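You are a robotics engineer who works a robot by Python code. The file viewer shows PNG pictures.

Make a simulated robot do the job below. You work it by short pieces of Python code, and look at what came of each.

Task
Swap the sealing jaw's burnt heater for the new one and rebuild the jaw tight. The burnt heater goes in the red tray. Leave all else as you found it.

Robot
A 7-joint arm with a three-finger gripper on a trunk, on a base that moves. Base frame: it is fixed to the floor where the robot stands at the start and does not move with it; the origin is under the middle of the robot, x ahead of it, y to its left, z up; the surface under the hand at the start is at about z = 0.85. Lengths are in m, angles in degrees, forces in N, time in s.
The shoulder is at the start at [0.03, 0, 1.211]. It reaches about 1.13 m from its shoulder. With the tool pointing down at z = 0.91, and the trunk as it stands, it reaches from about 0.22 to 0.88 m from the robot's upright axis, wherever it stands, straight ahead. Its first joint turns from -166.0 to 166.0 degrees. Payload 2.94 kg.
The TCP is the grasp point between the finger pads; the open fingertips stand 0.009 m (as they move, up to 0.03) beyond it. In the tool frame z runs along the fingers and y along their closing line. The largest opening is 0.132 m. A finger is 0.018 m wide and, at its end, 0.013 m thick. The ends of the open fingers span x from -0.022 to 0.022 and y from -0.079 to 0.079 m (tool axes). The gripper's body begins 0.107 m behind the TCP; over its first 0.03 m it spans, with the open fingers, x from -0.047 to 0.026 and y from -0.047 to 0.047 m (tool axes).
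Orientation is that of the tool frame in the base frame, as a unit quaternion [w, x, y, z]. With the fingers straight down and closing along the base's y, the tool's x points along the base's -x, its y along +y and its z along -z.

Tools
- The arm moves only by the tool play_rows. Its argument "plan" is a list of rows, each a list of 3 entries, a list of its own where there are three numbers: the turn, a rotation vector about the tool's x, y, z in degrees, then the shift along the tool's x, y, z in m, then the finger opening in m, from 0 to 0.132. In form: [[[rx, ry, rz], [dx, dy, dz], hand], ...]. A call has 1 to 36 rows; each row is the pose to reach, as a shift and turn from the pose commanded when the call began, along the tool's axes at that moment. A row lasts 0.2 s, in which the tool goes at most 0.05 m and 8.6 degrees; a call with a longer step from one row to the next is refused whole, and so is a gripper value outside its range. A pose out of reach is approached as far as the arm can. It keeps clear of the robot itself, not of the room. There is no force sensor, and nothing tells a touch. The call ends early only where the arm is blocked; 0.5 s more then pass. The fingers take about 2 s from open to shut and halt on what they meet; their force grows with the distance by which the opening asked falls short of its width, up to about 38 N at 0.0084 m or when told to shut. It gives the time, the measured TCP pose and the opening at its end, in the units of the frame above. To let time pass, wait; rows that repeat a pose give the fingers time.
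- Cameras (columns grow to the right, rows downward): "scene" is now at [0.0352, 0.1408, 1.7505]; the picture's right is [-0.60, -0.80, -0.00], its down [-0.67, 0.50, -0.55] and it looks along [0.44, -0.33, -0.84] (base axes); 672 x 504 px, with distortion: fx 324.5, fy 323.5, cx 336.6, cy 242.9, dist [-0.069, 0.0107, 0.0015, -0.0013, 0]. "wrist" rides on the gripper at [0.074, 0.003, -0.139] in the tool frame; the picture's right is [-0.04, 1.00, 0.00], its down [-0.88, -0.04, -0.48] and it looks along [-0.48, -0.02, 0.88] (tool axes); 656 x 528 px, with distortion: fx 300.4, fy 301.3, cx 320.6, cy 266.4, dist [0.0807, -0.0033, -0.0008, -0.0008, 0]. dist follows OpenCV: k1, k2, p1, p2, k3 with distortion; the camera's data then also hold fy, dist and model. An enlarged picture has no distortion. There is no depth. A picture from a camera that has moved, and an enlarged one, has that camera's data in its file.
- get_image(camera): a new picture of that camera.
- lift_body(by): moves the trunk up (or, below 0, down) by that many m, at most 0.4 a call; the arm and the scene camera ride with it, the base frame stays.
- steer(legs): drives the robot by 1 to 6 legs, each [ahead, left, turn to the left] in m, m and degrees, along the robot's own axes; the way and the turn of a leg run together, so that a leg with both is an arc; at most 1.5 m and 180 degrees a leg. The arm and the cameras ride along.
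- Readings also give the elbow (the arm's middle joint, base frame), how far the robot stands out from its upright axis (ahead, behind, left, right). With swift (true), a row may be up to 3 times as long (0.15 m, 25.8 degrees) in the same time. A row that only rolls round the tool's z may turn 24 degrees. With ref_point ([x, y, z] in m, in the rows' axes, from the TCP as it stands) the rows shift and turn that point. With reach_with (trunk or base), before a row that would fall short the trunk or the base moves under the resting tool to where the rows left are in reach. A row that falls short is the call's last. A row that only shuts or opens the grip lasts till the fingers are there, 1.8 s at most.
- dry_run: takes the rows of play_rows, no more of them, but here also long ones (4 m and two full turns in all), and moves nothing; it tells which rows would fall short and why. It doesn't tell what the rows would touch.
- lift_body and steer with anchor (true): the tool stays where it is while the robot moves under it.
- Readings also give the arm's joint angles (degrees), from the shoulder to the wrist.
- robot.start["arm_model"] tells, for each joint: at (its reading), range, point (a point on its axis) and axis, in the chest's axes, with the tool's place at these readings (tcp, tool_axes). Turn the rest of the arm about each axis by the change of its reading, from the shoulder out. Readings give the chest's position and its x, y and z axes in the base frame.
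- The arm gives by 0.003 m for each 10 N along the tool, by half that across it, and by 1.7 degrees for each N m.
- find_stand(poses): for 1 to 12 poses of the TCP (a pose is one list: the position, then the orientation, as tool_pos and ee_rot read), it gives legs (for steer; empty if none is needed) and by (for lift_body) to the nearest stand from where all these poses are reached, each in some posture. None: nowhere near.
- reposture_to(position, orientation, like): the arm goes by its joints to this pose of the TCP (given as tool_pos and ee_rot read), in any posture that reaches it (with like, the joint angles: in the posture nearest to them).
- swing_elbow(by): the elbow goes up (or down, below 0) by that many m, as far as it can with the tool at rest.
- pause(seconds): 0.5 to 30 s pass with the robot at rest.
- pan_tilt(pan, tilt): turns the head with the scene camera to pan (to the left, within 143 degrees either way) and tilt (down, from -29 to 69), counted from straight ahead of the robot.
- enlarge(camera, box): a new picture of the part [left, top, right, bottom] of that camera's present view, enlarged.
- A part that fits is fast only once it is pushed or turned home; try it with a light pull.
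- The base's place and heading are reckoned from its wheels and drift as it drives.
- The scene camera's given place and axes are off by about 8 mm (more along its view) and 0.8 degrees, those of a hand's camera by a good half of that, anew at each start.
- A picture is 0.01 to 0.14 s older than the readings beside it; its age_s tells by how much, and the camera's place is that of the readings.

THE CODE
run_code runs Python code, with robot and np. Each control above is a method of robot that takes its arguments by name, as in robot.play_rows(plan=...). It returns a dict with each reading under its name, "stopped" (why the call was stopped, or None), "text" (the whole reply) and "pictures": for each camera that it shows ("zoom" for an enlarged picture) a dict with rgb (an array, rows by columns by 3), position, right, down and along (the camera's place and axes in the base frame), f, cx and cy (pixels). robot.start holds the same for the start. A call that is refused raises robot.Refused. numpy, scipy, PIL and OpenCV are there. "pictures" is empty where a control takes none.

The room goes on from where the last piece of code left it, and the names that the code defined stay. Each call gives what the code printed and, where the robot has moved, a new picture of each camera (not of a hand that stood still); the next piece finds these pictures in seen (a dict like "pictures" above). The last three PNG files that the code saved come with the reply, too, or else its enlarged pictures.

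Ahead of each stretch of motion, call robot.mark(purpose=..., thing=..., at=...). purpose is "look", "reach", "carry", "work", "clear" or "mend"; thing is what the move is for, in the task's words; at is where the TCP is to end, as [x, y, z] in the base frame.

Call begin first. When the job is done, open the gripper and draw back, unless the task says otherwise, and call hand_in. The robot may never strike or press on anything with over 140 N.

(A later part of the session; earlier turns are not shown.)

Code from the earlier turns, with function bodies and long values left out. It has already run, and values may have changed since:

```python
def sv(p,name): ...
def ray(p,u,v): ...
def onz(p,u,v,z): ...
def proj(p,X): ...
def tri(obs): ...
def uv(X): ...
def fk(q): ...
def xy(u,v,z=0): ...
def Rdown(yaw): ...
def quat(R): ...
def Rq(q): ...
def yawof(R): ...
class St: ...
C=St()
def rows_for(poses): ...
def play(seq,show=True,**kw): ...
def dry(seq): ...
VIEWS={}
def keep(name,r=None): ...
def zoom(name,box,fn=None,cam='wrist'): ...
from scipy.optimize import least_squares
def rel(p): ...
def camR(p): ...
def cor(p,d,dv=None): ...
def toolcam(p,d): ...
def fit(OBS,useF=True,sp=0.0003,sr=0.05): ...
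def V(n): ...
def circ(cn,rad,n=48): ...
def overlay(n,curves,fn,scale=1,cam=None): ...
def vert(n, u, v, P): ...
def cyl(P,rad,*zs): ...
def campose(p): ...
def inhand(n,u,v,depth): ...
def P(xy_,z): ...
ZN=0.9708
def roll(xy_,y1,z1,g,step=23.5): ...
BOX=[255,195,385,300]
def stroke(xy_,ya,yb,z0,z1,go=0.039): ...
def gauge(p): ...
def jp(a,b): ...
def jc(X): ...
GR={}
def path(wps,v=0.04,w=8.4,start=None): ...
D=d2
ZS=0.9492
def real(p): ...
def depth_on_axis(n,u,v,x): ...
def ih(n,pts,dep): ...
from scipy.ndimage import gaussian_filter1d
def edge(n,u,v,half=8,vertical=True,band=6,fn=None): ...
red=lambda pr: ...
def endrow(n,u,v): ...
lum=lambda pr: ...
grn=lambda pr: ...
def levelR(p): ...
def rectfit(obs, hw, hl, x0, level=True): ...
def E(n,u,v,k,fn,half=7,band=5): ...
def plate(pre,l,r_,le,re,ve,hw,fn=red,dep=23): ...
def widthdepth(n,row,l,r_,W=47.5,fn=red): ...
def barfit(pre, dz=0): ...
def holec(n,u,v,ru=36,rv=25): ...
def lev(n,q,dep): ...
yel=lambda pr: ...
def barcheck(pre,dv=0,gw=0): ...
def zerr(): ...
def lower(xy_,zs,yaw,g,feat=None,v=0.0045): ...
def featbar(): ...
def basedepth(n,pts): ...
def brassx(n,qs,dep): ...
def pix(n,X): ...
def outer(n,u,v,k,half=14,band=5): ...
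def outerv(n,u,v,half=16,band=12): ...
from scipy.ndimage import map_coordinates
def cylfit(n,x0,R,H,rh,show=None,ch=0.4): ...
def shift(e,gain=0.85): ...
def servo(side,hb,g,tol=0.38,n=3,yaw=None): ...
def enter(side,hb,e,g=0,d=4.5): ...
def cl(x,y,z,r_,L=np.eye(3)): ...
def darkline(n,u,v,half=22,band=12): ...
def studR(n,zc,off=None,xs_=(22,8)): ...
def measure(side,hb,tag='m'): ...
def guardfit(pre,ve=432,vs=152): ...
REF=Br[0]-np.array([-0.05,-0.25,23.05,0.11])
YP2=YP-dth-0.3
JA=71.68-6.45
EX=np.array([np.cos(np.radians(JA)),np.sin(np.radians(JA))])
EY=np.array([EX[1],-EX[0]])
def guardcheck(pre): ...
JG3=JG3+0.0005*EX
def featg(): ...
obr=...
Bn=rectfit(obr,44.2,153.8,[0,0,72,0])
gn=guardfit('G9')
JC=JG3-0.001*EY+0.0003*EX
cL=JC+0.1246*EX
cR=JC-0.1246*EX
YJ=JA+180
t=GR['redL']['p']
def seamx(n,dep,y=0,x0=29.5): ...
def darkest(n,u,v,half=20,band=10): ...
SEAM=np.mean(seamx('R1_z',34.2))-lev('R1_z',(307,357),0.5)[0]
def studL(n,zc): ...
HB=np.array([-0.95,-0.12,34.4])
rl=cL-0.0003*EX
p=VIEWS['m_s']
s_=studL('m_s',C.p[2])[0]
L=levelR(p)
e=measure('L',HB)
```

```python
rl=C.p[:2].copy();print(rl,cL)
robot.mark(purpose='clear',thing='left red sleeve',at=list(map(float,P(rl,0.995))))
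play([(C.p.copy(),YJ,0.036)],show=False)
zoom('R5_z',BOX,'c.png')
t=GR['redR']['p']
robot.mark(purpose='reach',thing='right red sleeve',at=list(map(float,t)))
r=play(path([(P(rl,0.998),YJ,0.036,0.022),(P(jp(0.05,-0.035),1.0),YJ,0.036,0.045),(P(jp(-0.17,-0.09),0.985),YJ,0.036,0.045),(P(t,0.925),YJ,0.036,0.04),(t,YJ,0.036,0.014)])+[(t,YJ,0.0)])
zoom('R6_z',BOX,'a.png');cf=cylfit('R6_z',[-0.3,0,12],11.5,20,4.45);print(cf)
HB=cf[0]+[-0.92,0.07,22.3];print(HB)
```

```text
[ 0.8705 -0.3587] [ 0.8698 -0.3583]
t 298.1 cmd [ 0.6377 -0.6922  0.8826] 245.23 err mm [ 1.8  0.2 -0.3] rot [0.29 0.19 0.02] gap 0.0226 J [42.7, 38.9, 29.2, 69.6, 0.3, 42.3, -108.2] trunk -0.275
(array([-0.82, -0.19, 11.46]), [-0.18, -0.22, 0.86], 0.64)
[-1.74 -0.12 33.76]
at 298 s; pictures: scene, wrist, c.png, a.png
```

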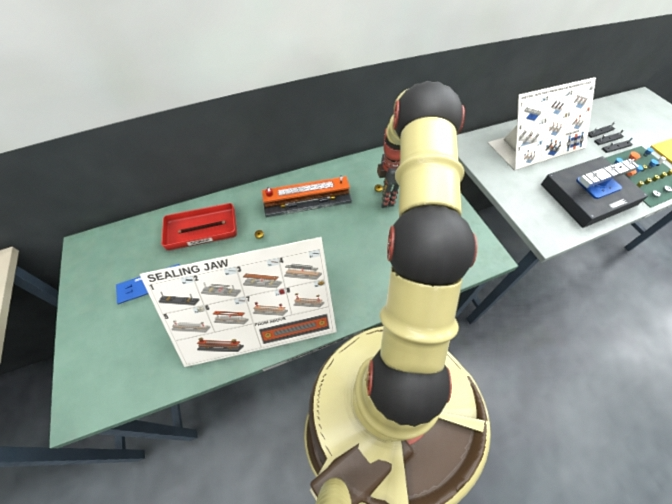

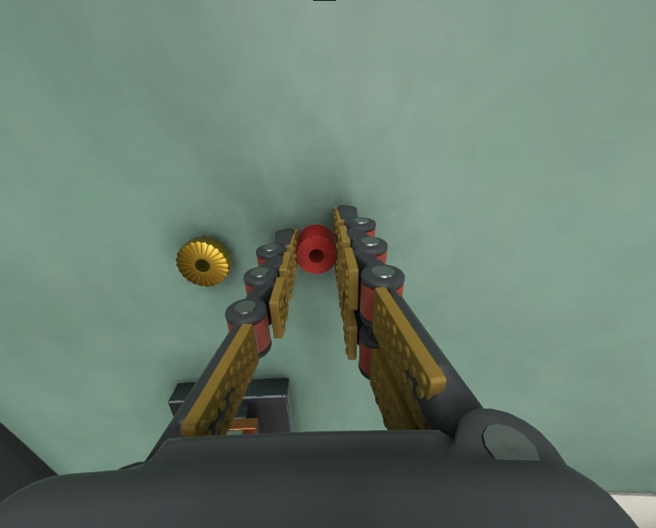

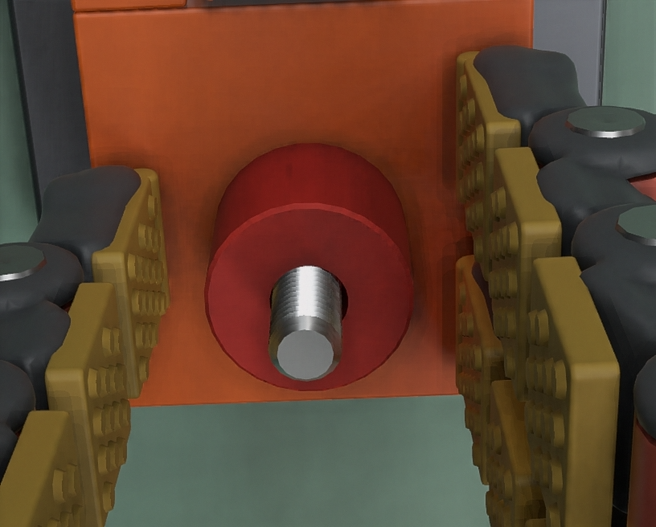

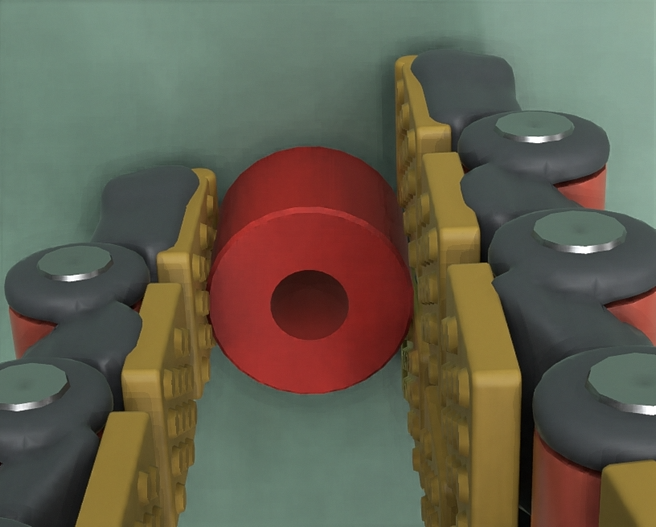

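```python
rr=cR-0.0008*EX+0.0006*EY
robot.mark(purpose='carry',thing='right red sleeve',at=list(map(float,P(rr,ZS))))
r=play(path([(P(t,0.92),YJ,0,0.025),(P(jp(-0.16,-0.04),0.997),YJ,0,0.04),(P(rr,1.002),YJ,0,0.025),(P(rr,0.987),YJ,0,0.008)]))
e=measure('R',HB)
p=VIEWS['m_s'];s_=studR('m_s',C.p[2])[0];L=levelR(p)
overlay('m_s',[cl(s_[0],s_[1],s_[2]+33.7,4.7,L),cl(s_[0],s_[1],s_[2]+17,4,L)],'a.png',1.5,toolcam(p,D))
```

```text
t 300.7 cmd [ 0.7656 -0.5855  0.987 ] 245.23 err mm [ 2.   0.1 -0.4] rot [0.29 0.19 0.02] gap 0.0226 J [29.4, 37.5, 22.9, 64.9, 0.3, 54.7, -95.0] trunk -0.275
stud-hole [ 1.44 -1.42  4.09] [-0.    0.02  0.   -0.02] [ 28.97  29.2  167.39 151.34]
at 301 s; pictures: scene, wrist, b.png, a.png
```

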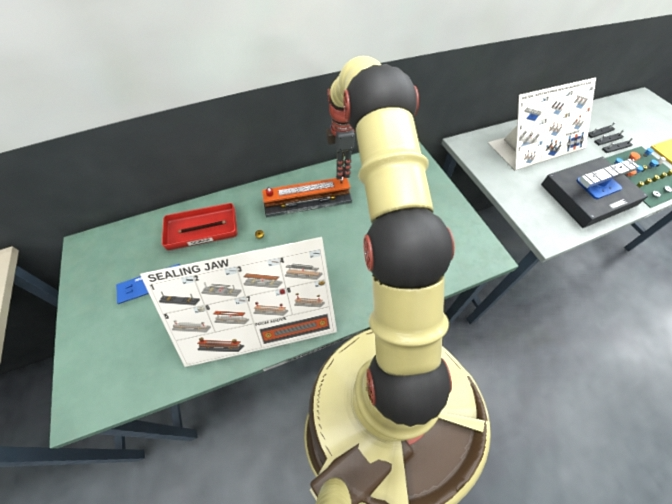

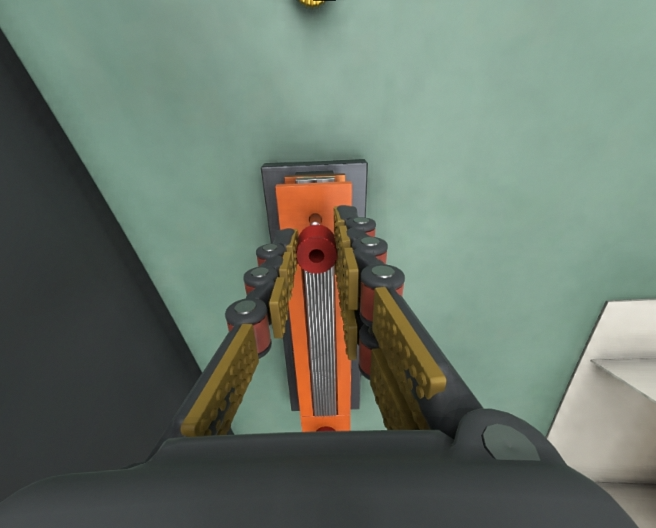

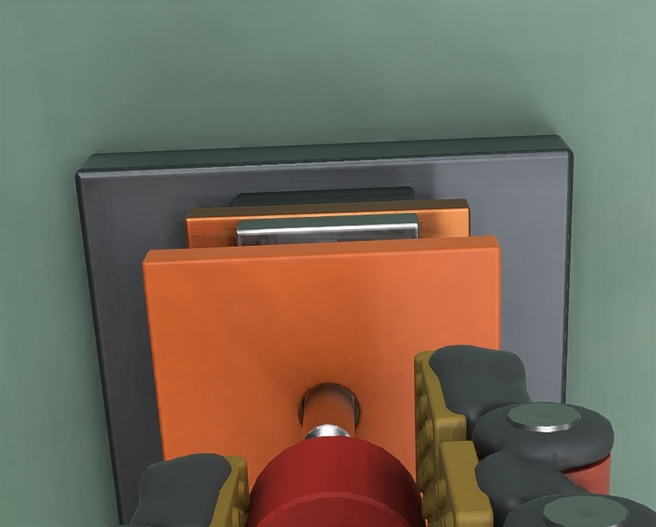

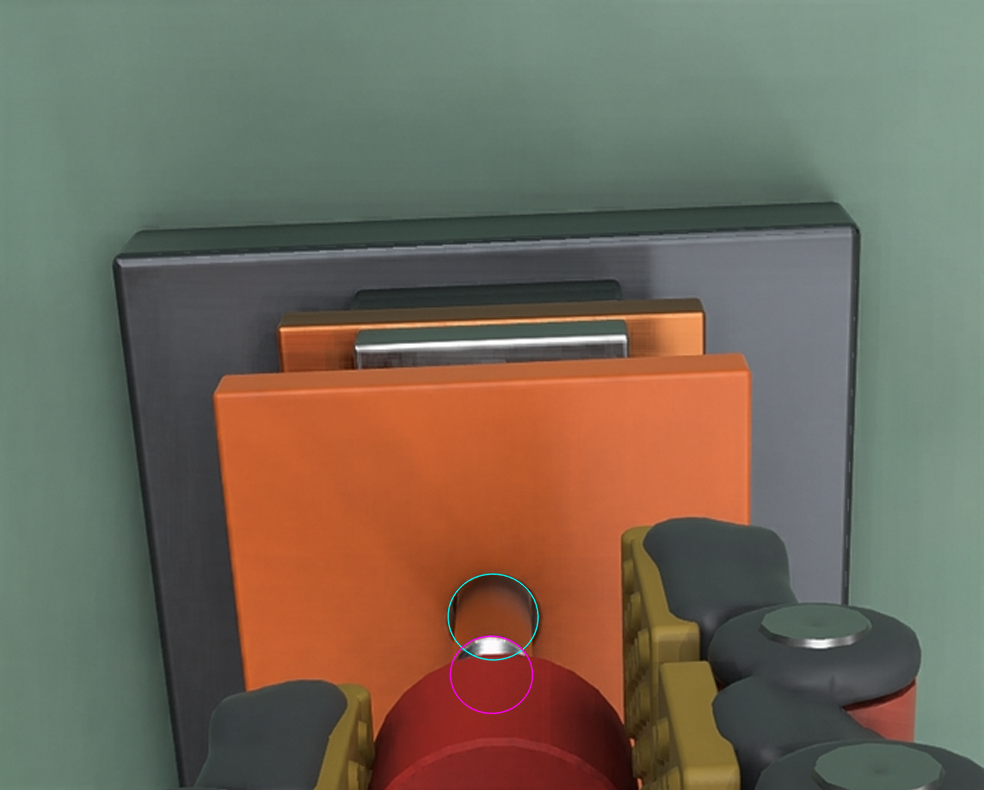

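```python
play([(C.p+np.r_[shift(e,0.95),-0.002],YJ,0)],show=False);e=measure('R',HB)
if np.linalg.norm(e[:2])>0.8:
    play([(C.p+np.r_[shift(e,0.8),0],YJ,0)],show=False);e=measure('R',HB)
if np.linalg.norm(e[:2])<0.8:
    ok=enter('R',HB,e,d=5)
    if ok:
        ok=lower(C.p[:2].copy(),[0.963,0.9486],YJ,0,None,v=0.005);print(ok)
    zoom('R7_z',BOX,'a.png')
```

```text
stud-hole [-0.56  0.44  1.87] [ 0.01  0.01 -0.01 -0.01] [ 27.02  27.16 180.86 165.22]
stud-hole [-0.53  0.69 -1.48] [-0.01 -0.01  0.01  0.01] [ 26.99  27.19 184.21 168.09]
at 302 s; pictures: scene, wrist, b.png, a.png
```

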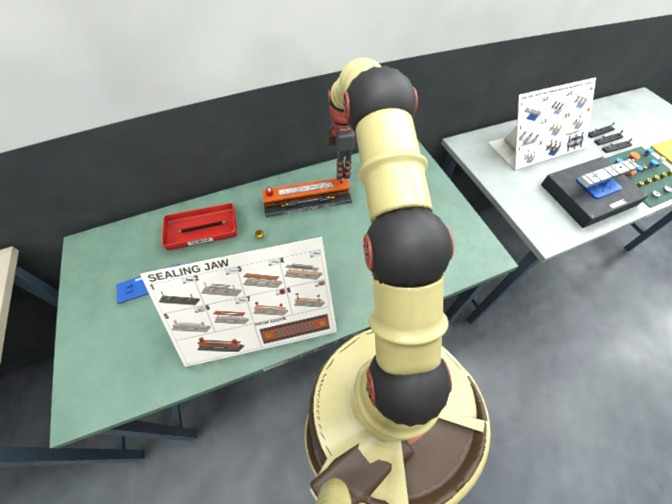

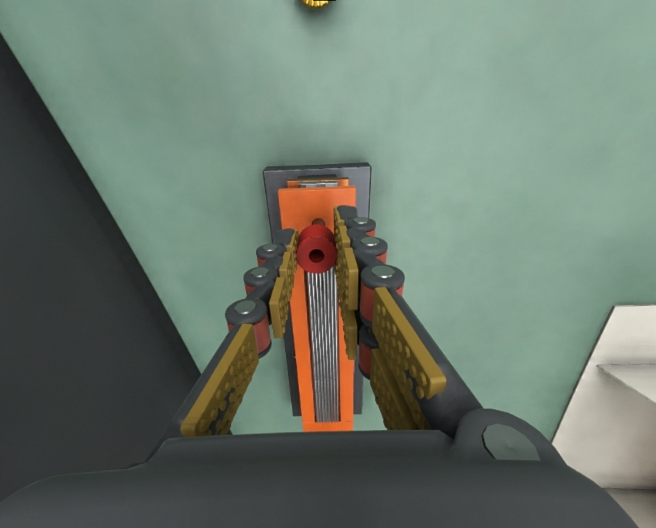

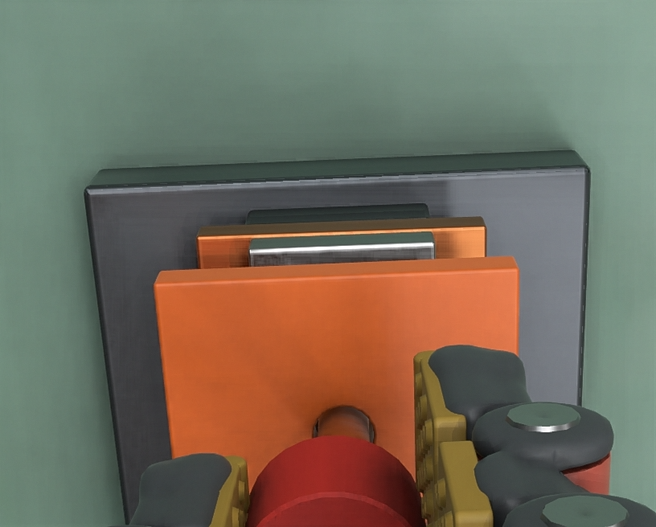

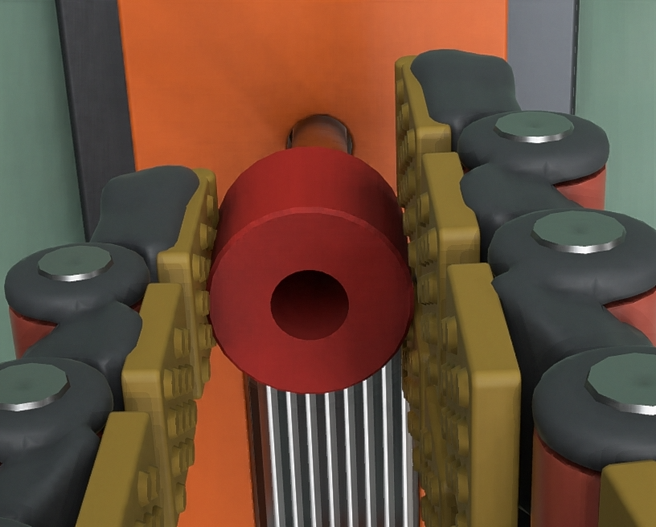

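```python
e=np.array([-0.53,0.69,-1.48])
play([(C.p+np.r_[shift(e,1.4),0],YJ,0)]*2,show=False);e=measure('R',HB)
if e[2]<-3.7:
    ok=lower(C.p[:2].copy(),[0.963,0.9486],YJ,0,None,v=0.005);print(ok)
zoom('R7_z',BOX,'a.png')
```

```text
stud-hole [ 0.33  0.3  -4.6 ] [-0.  0.  0. -0.] [ 27.91  28.1  183.26 166.98]
z 0.963 err 2.9 feat 0 gap 0.0226
False
at 304 s; pictures: scene, wrist, b.png, a.png
```

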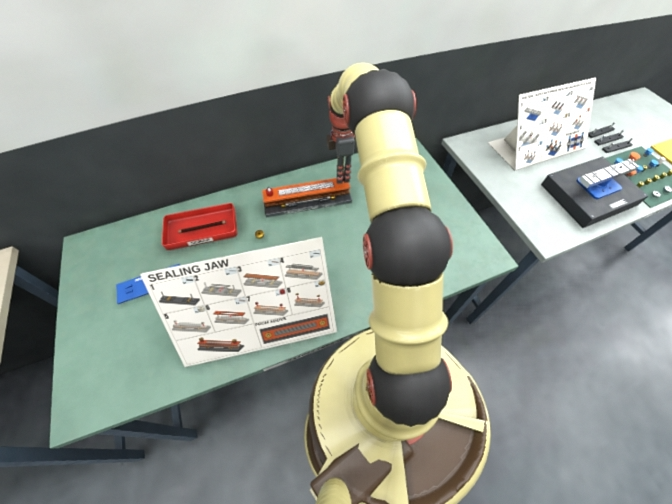

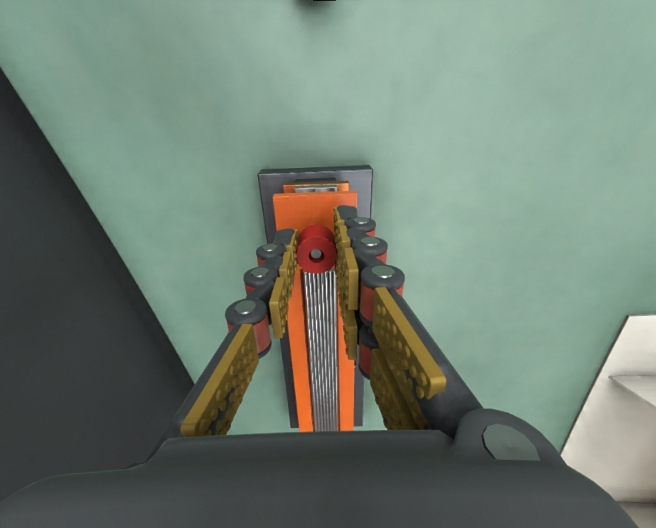

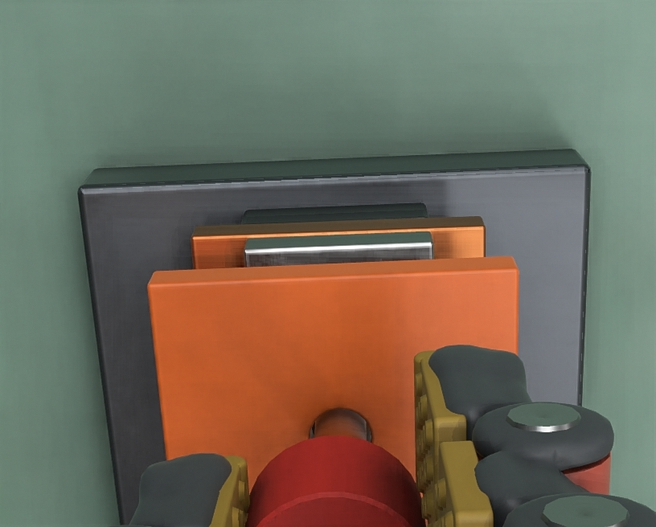

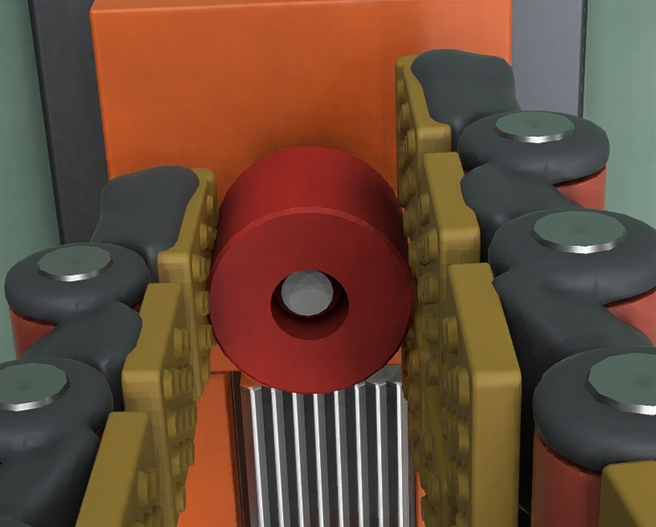

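```python
e=measure('R',HB);print('expected depth',(C.p[2]-0.9487)*1e3-HB[2]-0.4,C.p,C.last['text'])
```

```text
stud-hole [  0.41  -0.59 -17.62] [-0.  0.  0. -0.] [ 27.98  28.13 197.9  181.24]
expected depth -19.860000000000024 [ 0.7657 -0.5862  0.963 ] clock: 303.7
tool_pos: [0.7683, -0.5865, 0.9654]
ee_rot: [0.001, -0.539, 0.842, 0.003]
finger_gap: 0.0226
joint angles: [29.5, 38.9, 23.6, 64.5, 0.3, 52.8, -95.0]
elbow: [0.4519, -0.4126, 1.4534]
joints allow a turn about the tool's z of: [260.0, -70.0]
trunk travel left (down, up): [-0.275, 0.265]
robot x, y, heading: [0.1112, -0.2331, 0.3]
stands out: [0.721, 0.29, 0.27, 0.443]
chest position: [0.1179, -0.2369, 1.213]
chest axes: [[1.0, -0.0018, -0.0055], [0.0018, 1.0, 0.002], [0.0055, -0.002, 1.0]]
head pan, tilt: [-36.9, 56.5]
at 304 s; pictures: b.png
```

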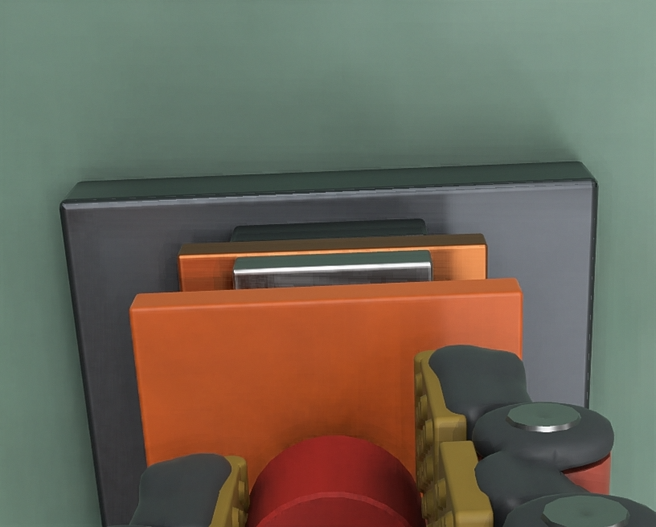

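```python
play([(C.p+np.r_[shift(e,1.3),-0.001],YJ,0)]*2,show=False);e=measure('R',HB)
if e[2]<-19.5:
    ok=lower(C.p[:2].copy(),[0.9486],YJ,0,None,v=0.005);print(ok)
zoom('R7_z',BOX,'a.png');e=measure('R',HB)
```

```text
stud-hole [  0.17  -0.07 -21.14] [ 0.01 -0.02 -0.01  0.02] [ 27.69  27.94 204.16 186.51]
z 0.9486 err 0.3 feat 0 gap 0.0226
True
stud-hole [ -0.27   0.2  -33.12] [-0.   -0.01  0.    0.01] [ 27.3   27.49 223.02 205.08]
at 305 s; pictures: scene, wrist, a.png, b.png
```

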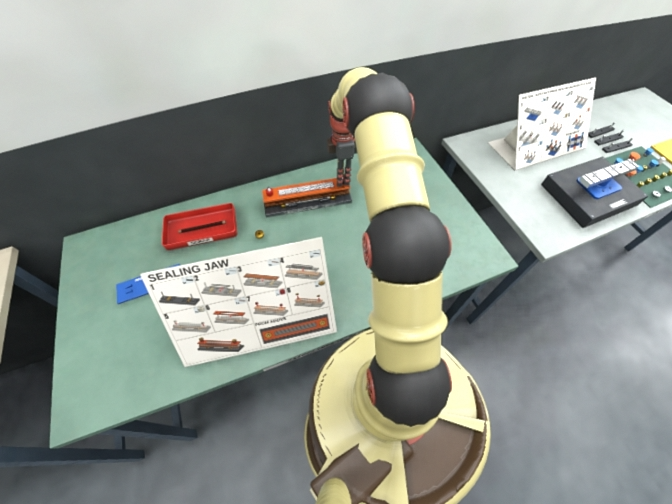

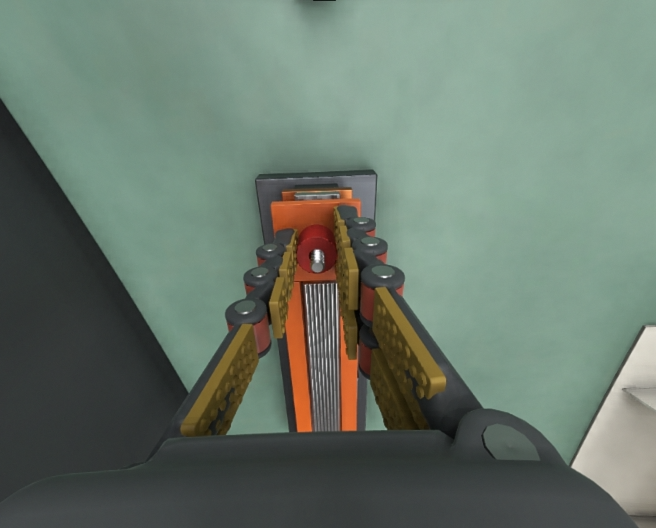

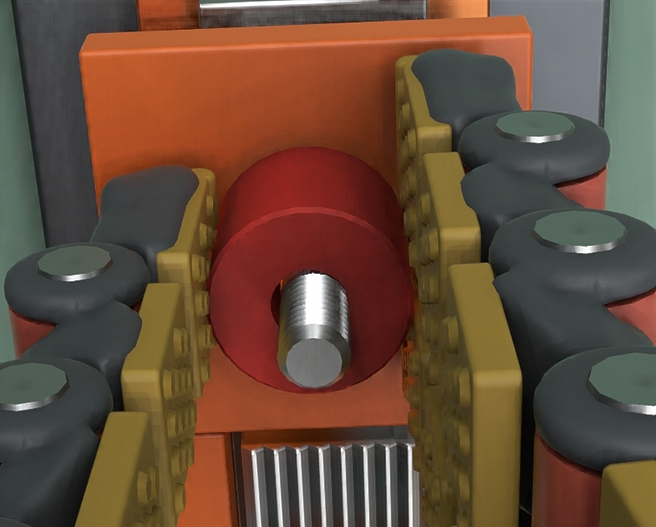

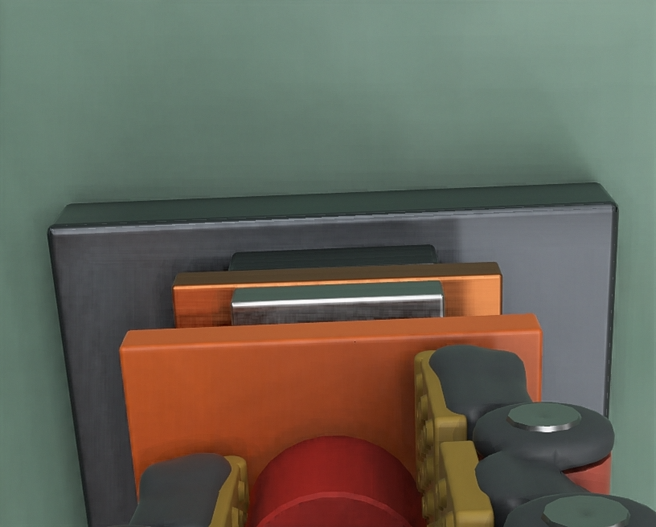

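```python
rr=C.p[:2].copy();print(rr,cR)
robot.mark(purpose='clear',thing='right red sleeve',at=list(map(float,P(rr,0.995))))
play([(C.p.copy(),YJ,0.038)],show=False)
zoom('R8_z',BOX,'c.png')
t=np.array([0.7039,-0.7136,0.8833])
robot.mark(purpose='reach',thing='right knurled nut',at=list(map(float,t)))
r=play(path([(P(rr,0.998),YJ,0.04,0.022),(P(rr*0.55+t[:2]*0.45,0.99),YJ,0.044,0.035),(P(t,0.92),YJ,0.044,0.04),(t,YJ,0.042,0.014)]))
zoom('X0_z',BOX,'a.png')
```

```text
[ 0.7662 -0.587 ] [ 0.7654 -0.5845]
t 309.0 cmd [ 0.7039 -0.7136  0.8833] 245.23 err mm [-0.4 -1.7  0.6] rot [0.19 0.12 0.12] gap 0.0425 J [40.5, 48.2, 23.6, 58.5, 0.1, 49.5, -106.0] trunk -0.275
at 309 s; pictures: scene, wrist, c.png, a.png
```

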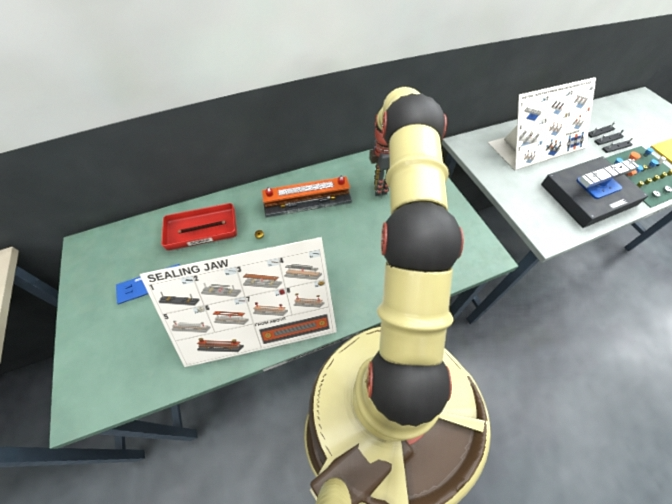

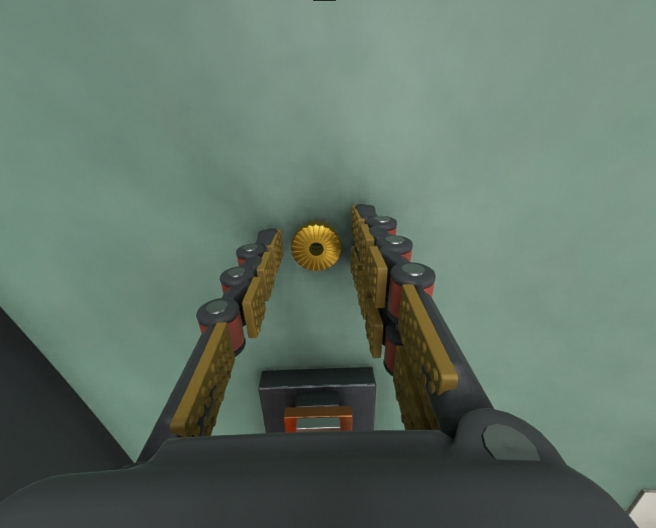

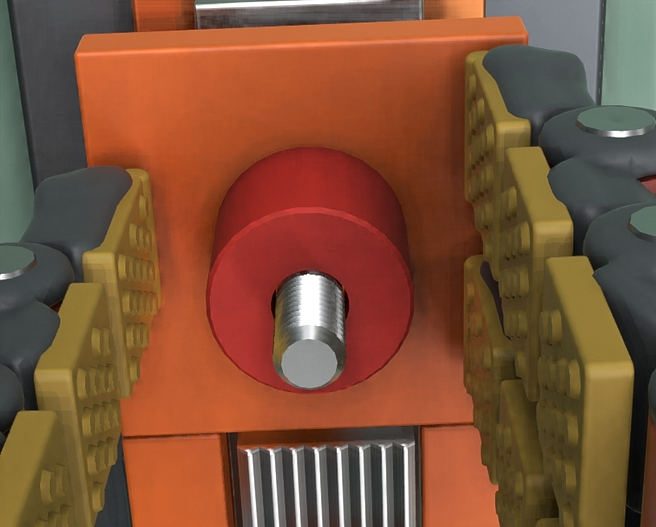

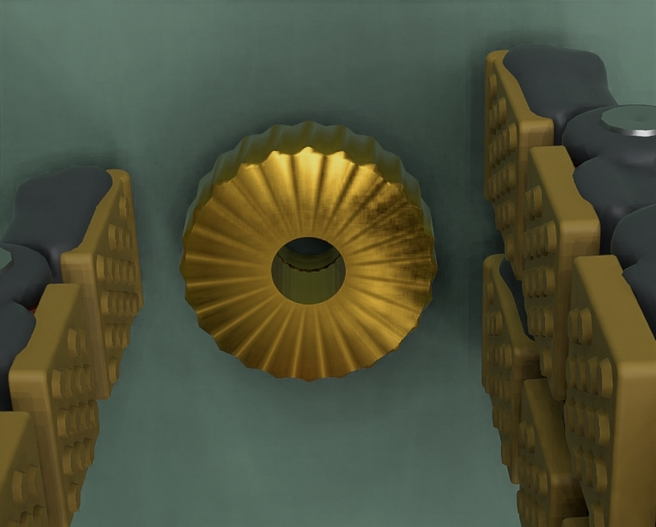

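```python
t=t+np.r_[0.0009*EX,0]
r=play([(t,YJ,0.038),(t,YJ,0.0)])
p=zoom('X1_z',BOX,'a.png')
def holefit(n,z,rh=4.3,x0=(0,0)):
    im=VIEWS[n]['rgb'].astype(float);cam=toolcam(VIEWS[n],D);x=np.array([x0[0],x0[1],rh],float);a=np.radians(np.linspace(0,360,36,endpoint=False))
    def pts(x,dr=0): return proj(cam,np.stack([x[0]+(x[2]+dr)*np.cos(a),x[1]+(x[2]+dr)*np.sin(a),z+0*a],1)/1e3)
    for half in (12,6,3):
        p=pts(x);nn=pts(x,.1)-p;nn/=np.linalg.norm(nn,axis=1)[:,None];s_=np.arange(-half-3,half+3.01,.25);m=[]
        for pi,ni in zip(p,nn):
            q=pi+s_[:,None]*ni;pr=map_coordinates(im[...,0],[q[:,1],q[:,0]],order=1)
            g=gaussian_filter1d(pr,3,order=1);g[np.abs(s_)>half]=0;m.append(pi+s_[np.argmax(g)]*ni)
        m=np.array(m);so=least_squares(lambda x:((pts(x)-m)*nn).sum(1),x,loss='soft_l1',f_scale=.5);x=so.x
    return np.round(x,2),round(float(np.std(so.fun)),2)
for n in ['N0_z','L0_z','P1_z','P3_z','X1_z']: print(n,holefit(n,21.3),real(VIEWS[n])[0][2])
print('N0 stud',lev('N0_z',(309,254),22.4),'L0 stud',lev('L0_z',(315.5,253.5),22.6))
```

```text
t 310.7 cmd [ 0.7043 -0.7128  0.8833] 245.23 err mm [-1.2 -1.1  1.5] rot [0.19 0.12 0.12] gap 0.0279 J [40.4, 48.2, 23.6, 58.5, 0.2, 49.7, -105.9] trunk -0.275
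N0_z (array([ 0.44, -0.35,  4.34]), 0.1) 0.9717958635192911
L0_z (array([0.52, 0.48, 4.32]), 0.09) 0.9724077622566458
P1_z (array([0.25, 0.47, 4.35]), 0.07) 0.8846702450903948
P3_z (array([-0.72, -0.41,  4.34]), 0.12) 0.8853162291683724
X1_z (array([0.63, 0.31, 4.33]), 0.08) 0.8847014448244295
N0 stud [ 0.4287 -0.2745 22.4   ] L0 stud [ 0.4721  0.4633 22.6   ]
at 311 s; pictures: scene, wrist, a.png
```

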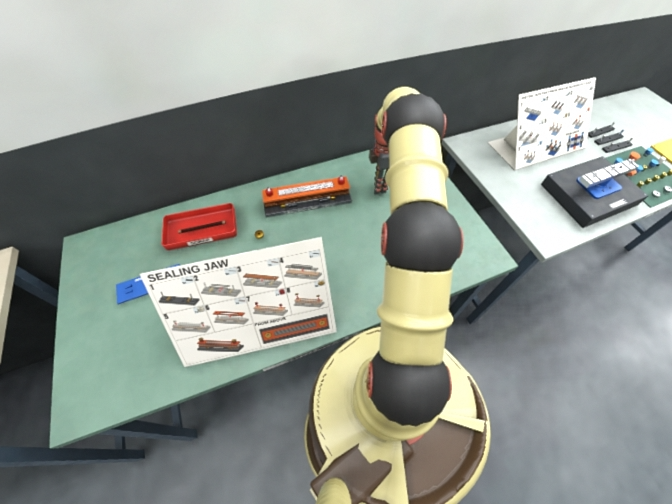

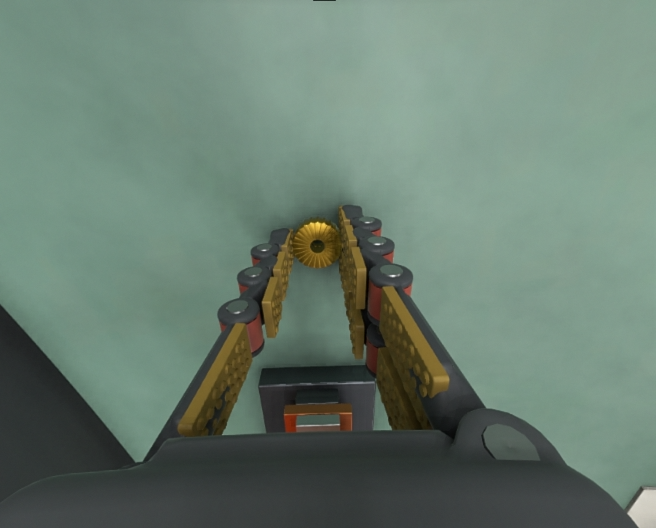

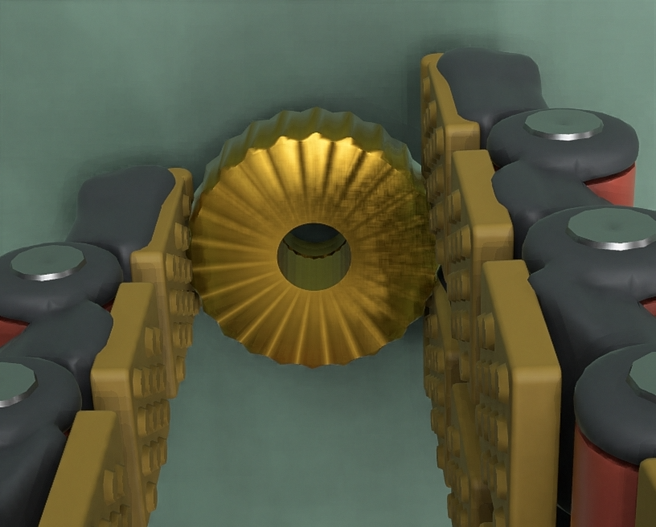

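```python
HB=np.array([0.63,0.31,35.3])
nr=np.array([0.7663,-0.5872])+0.00237*EX+0.00043*EY
robot.mark(purpose='carry',thing='right knurled nut',at=list(map(float,P(nr,0.977))))
r=play(path([(P(t,0.92),YJ,0,0.025),(P(nr*0.7+t[:2]*0.3,0.998),YJ,0,0.04),(P(nr,1.002),YJ,0,0.025),(P(nr,0.988),YJ,0,0.008)]))
e=measure('R',HB)
if np.linalg.norm(e[:2])>0.4:
    play([(C.p+np.r_[shift(e,0.8),-0.0015],YJ,0)],show=False);e=measure('R',HB)
print(C.p)
```

```text
t 313.2 cmd [ 0.7677 -0.5852  0.988 ] 245.23 err mm [ 1.2 -0.8 -0.7] rot [0.19 0.12 0.12] gap 0.0279 J [29.3, 37.6, 22.9, 64.7, 0.2, 54.7, -94.9] trunk -0.275
stud-hole [-0.19 -0.3   2.85] [ 0.01  0.   -0.01 -0.  ] [ 29.81  29.95 162.86 147.43]
[ 0.7677 -0.5852  0.988 ]
at 313 s; pictures: scene, wrist, b.png
```

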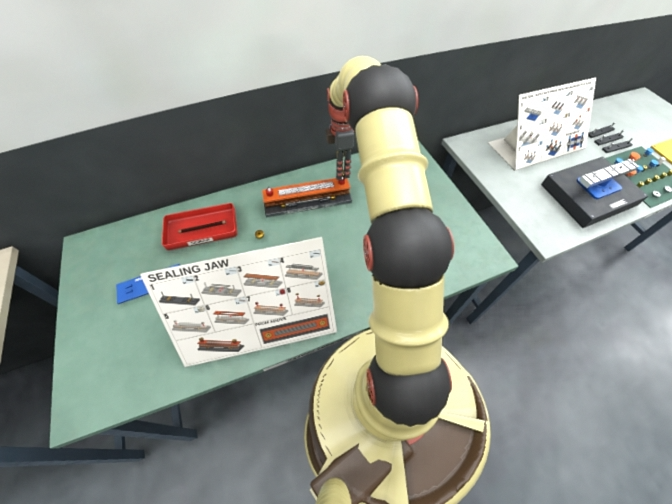

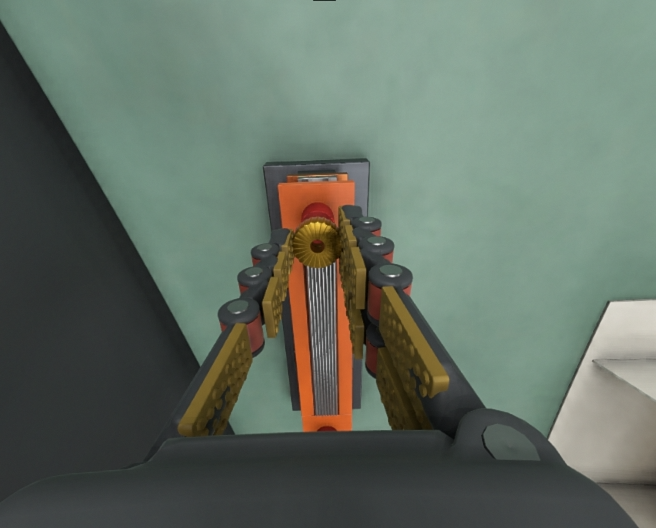

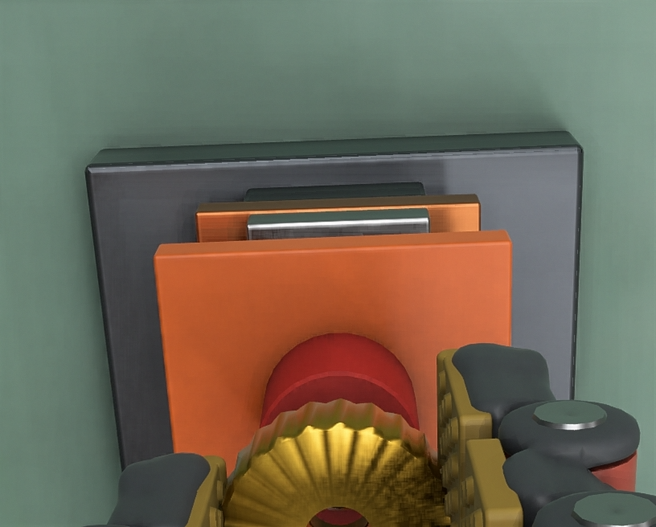

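```python
C0=C.p+np.r_[shift(e,0.8),0]
play([(C0-[0,0,0.011*k/4],YJ,0) for k in (1,2,3,4)],show=False)
e=measure('R',HB);zoom('X2_z',BOX,'a.png');print(C.p)
```

```text
stud-hole [-0.08 -0.08 -7.43] [ 0.01  0.01 -0.01 -0.01] [ 29.97  30.06 173.08 157.44]
[ 0.768  -0.5852  0.977 ]
at 314 s; pictures: scene, wrist, b.png, a.png
```

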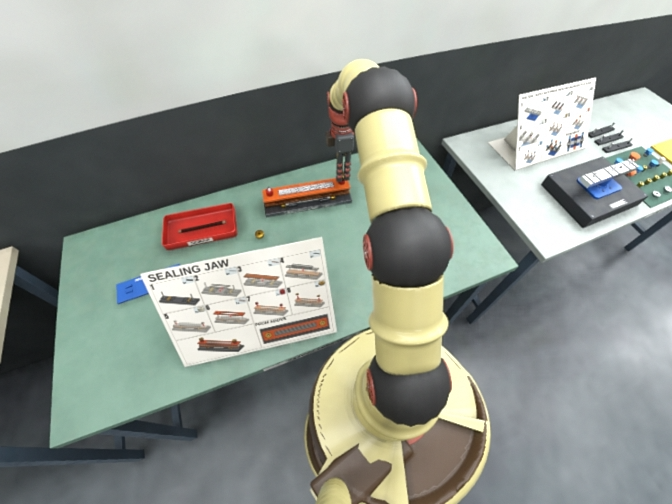

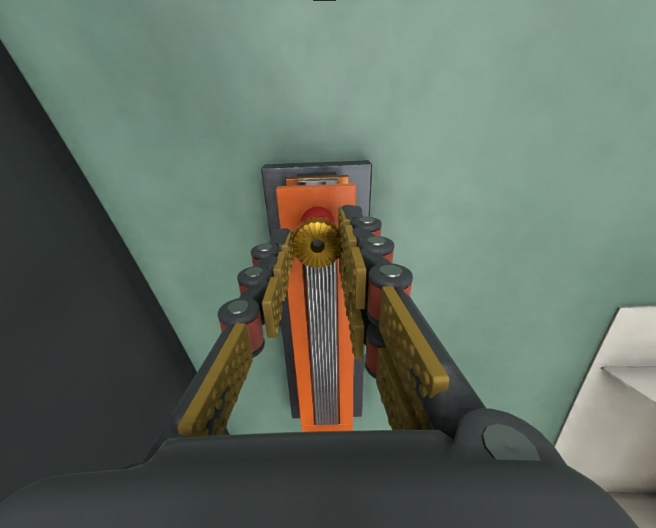

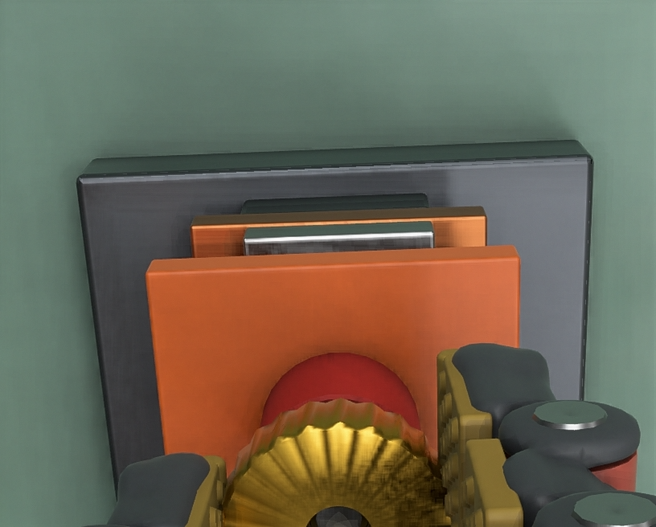

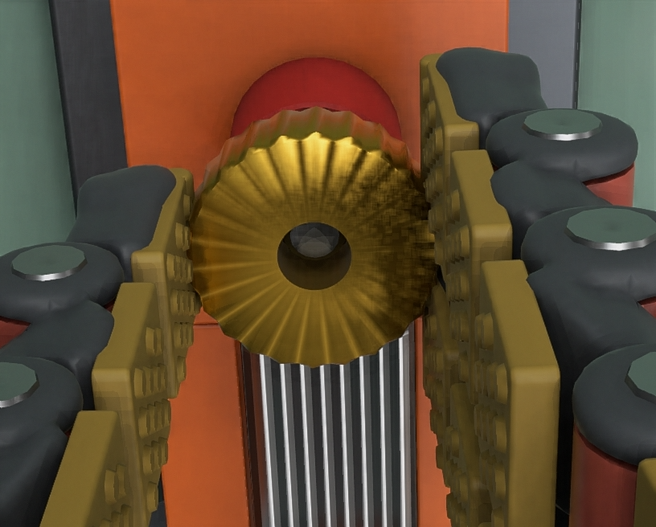

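```python
ax=C.p[:2]+(C.R@np.array([0.00055,0.00023,0]))[:2];print(ax)
robot.mark(purpose='work',thing='right knurled nut',at=list(map(float,P(ax,ZN))))
seq=[(P(C.p*0.5+P(ax,0)*0.5,0.9757),YJ-6,0),(P(ax,0.975),YJ-14,0)]
play(seq,show=False)
r=play(roll(ax,-15,0.9738,0.0))
p=zoom('X3_z',BOX,'a.png');print(gauge(p),holefit('X3_z',21.3),real(p)[0])
```

```text
[ 0.7675 -0.5856]
t 317.7 cmd [ 0.7675 -0.5856  0.9738] -15.0 err mm [0.2 0.6 2.4] rot [0.17 0.44 0.05] gap 0.0279 J [29.3, 38.7, 23.1, 64.1, 0.1, 54.4, 165.6] trunk -0.275
{'hole': array([313.7, 255.7]), 'hb': np.int32(290), 'sb': np.int64(261), 'area': 1487} (array([0.71, 0.31, 4.31]), 0.88) [ 0.7663 -0.5852  0.9768]
at 318 s; pictures: scene, wrist, a.png
```

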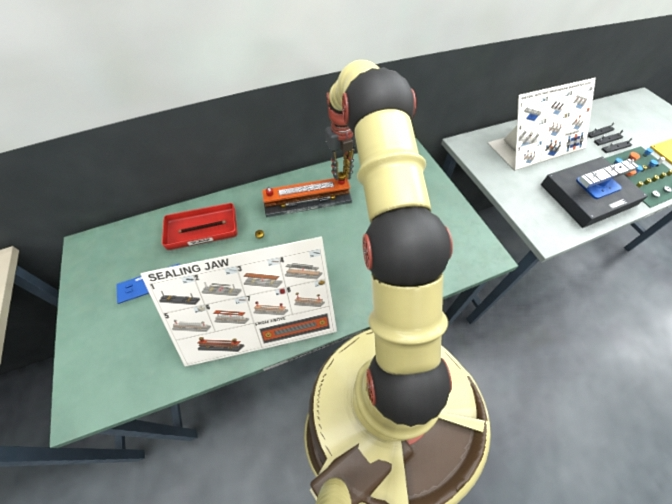

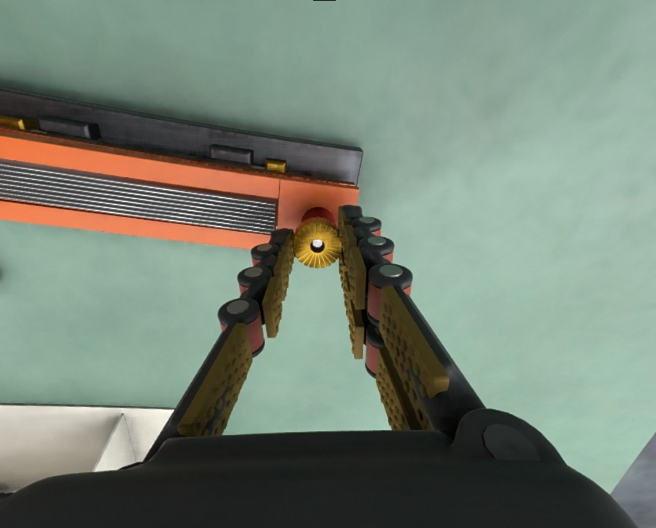

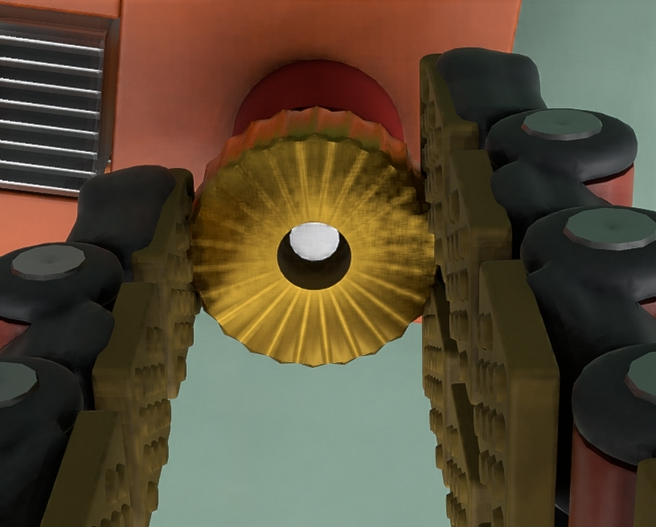

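```python
def gauge2(n):
    # stud top's far edge against the hole's far edge, in px
    h=holefit(n,21.3)[0];cam=toolcam(VIEWS[n],D);q=proj(cam,np.array([h[0]-h[2],h[1],21.3])/1e3)[0]
    im=VIEWS[n]['rgb'].astype(float);u=int(round(q[0]));v=int(round(q[1]))
    pr=im[v-50:v-3,u-5:u+6,2].mean(1);g=-gaussian_filter1d(pr,1,order=1);j=1+np.argmax(g[1:-1]);o=0.5*(g[j-1]-g[j+1])/(g[j-1]-2*g[j]+g[j+1])
    return round(q[1]-(v-50+j+o),1)
print([gauge2(n) for n in ['N0_z','N1_z','N2_z','N3_z','N4_z','N5_z']],[gauge2(n) for n in ['L0_z','L1_z','L2_z','L3_z','L4_z']],gauge2('X3_z'))
ax=ax+np.array([-0.0003,0.0003])
for k,(z0,z1) in enumerate([(0.9752,0.9736),(0.9738,0.9722)]):
    r=stroke(ax,316,-15,z0,z1)
    zoom('X%d_z'%(4+k),BOX,'a.png');print(gauge2('X%d_z'%(4+k)))
```

```text
[np.float64(15.1), np.float64(16.4), np.float64(19.2), np.float64(23.1), np.float64(27.6), np.float64(31.9)] [np.float64(15.1), np.float64(19.2), np.float64(23.4), np.float64(27.1), np.float64(31.5)] 29.5
t 326.4 cmd [ 0.7672 -0.5853  0.9736] -15.0 err mm [ 2.1 -1.5  0.9] rot [ 0.23 -0.03 -0.29] gap 0.0277 J [29.4, 38.2, 23.6, 64.6, 0.4, 53.4, 165.7] trunk -0.275
25.2
t 335.3 cmd [ 0.7672 -0.5853  0.9722] -15.0 err mm [ 0.6 -0.6  0.6] rot [-0.1   0.13 -0.17] gap 0.0287 J [29.2, 38.4, 23.7, 64.4, -0.1, 53.4, 165.9] trunk -0.275
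21.4
at 335 s; pictures: scene, wrist, a.png
```

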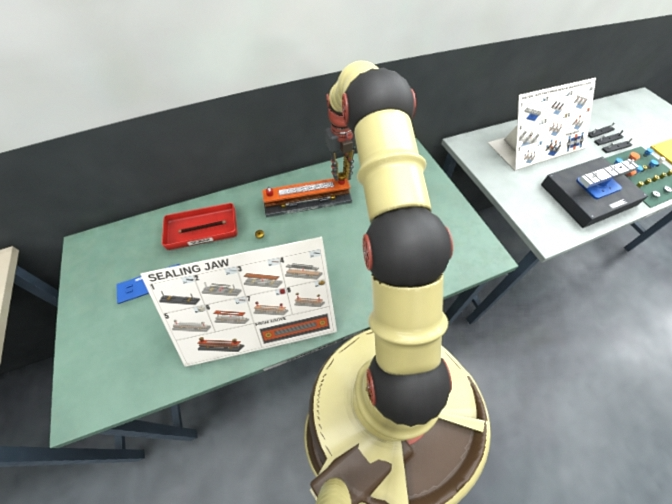

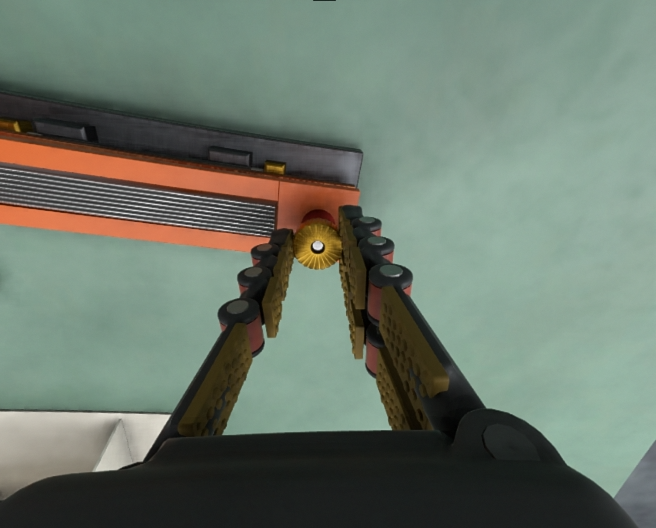

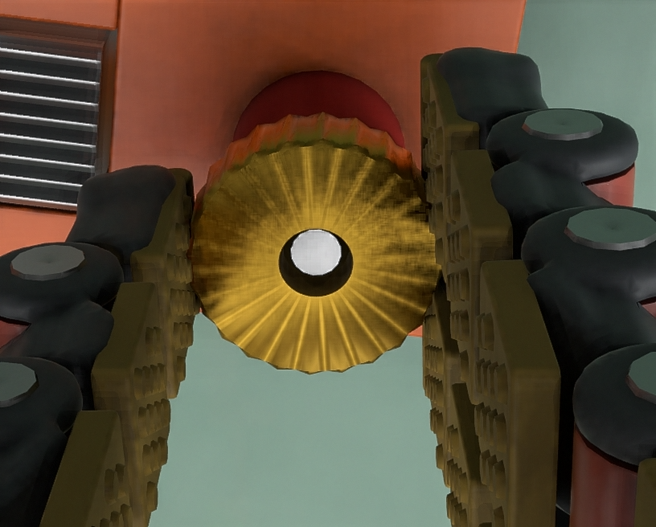

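```python
r=stroke(ax,316,-15,0.9726,0.9711)
zoom('X6_z',BOX);g=gauge2('X6_z');print(g,(g-15.1)/4.1*333)
rem=(g-15.1)/4.1*333
ya=min(316,-15+rem+130)
r=stroke(ax,ya,ya-(rem-50),0.9714,0.9708)
zoom('X7_z',BOX,'a.png');keep('X7');print(gauge2('X7_z'))
```

```text
t 343.9 cmd [ 0.7672 -0.5853  0.9711] -15.0 err mm [ 0.8 -0.2  1.3] rot [ 0.39  0.3  -0.06] gap 0.0282 J [29.4, 38.8, 23.5, 64.0, 0.3, 53.9, 165.4] trunk -0.275
17.3 178.68292682926838
t 350.7 cmd [ 0.7672 -0.5853  0.9708] 165.0 err mm [ 1.2 -2.  -0.7] rot [ 0.03  0.23 -0.29] gap 0.0284 J [29.3, 38.6, 23.7, 64.2, -0.1, 53.5, -14.0] trunk -0.275
15.9
at 351 s; pictures: scene, wrist, a.png
```

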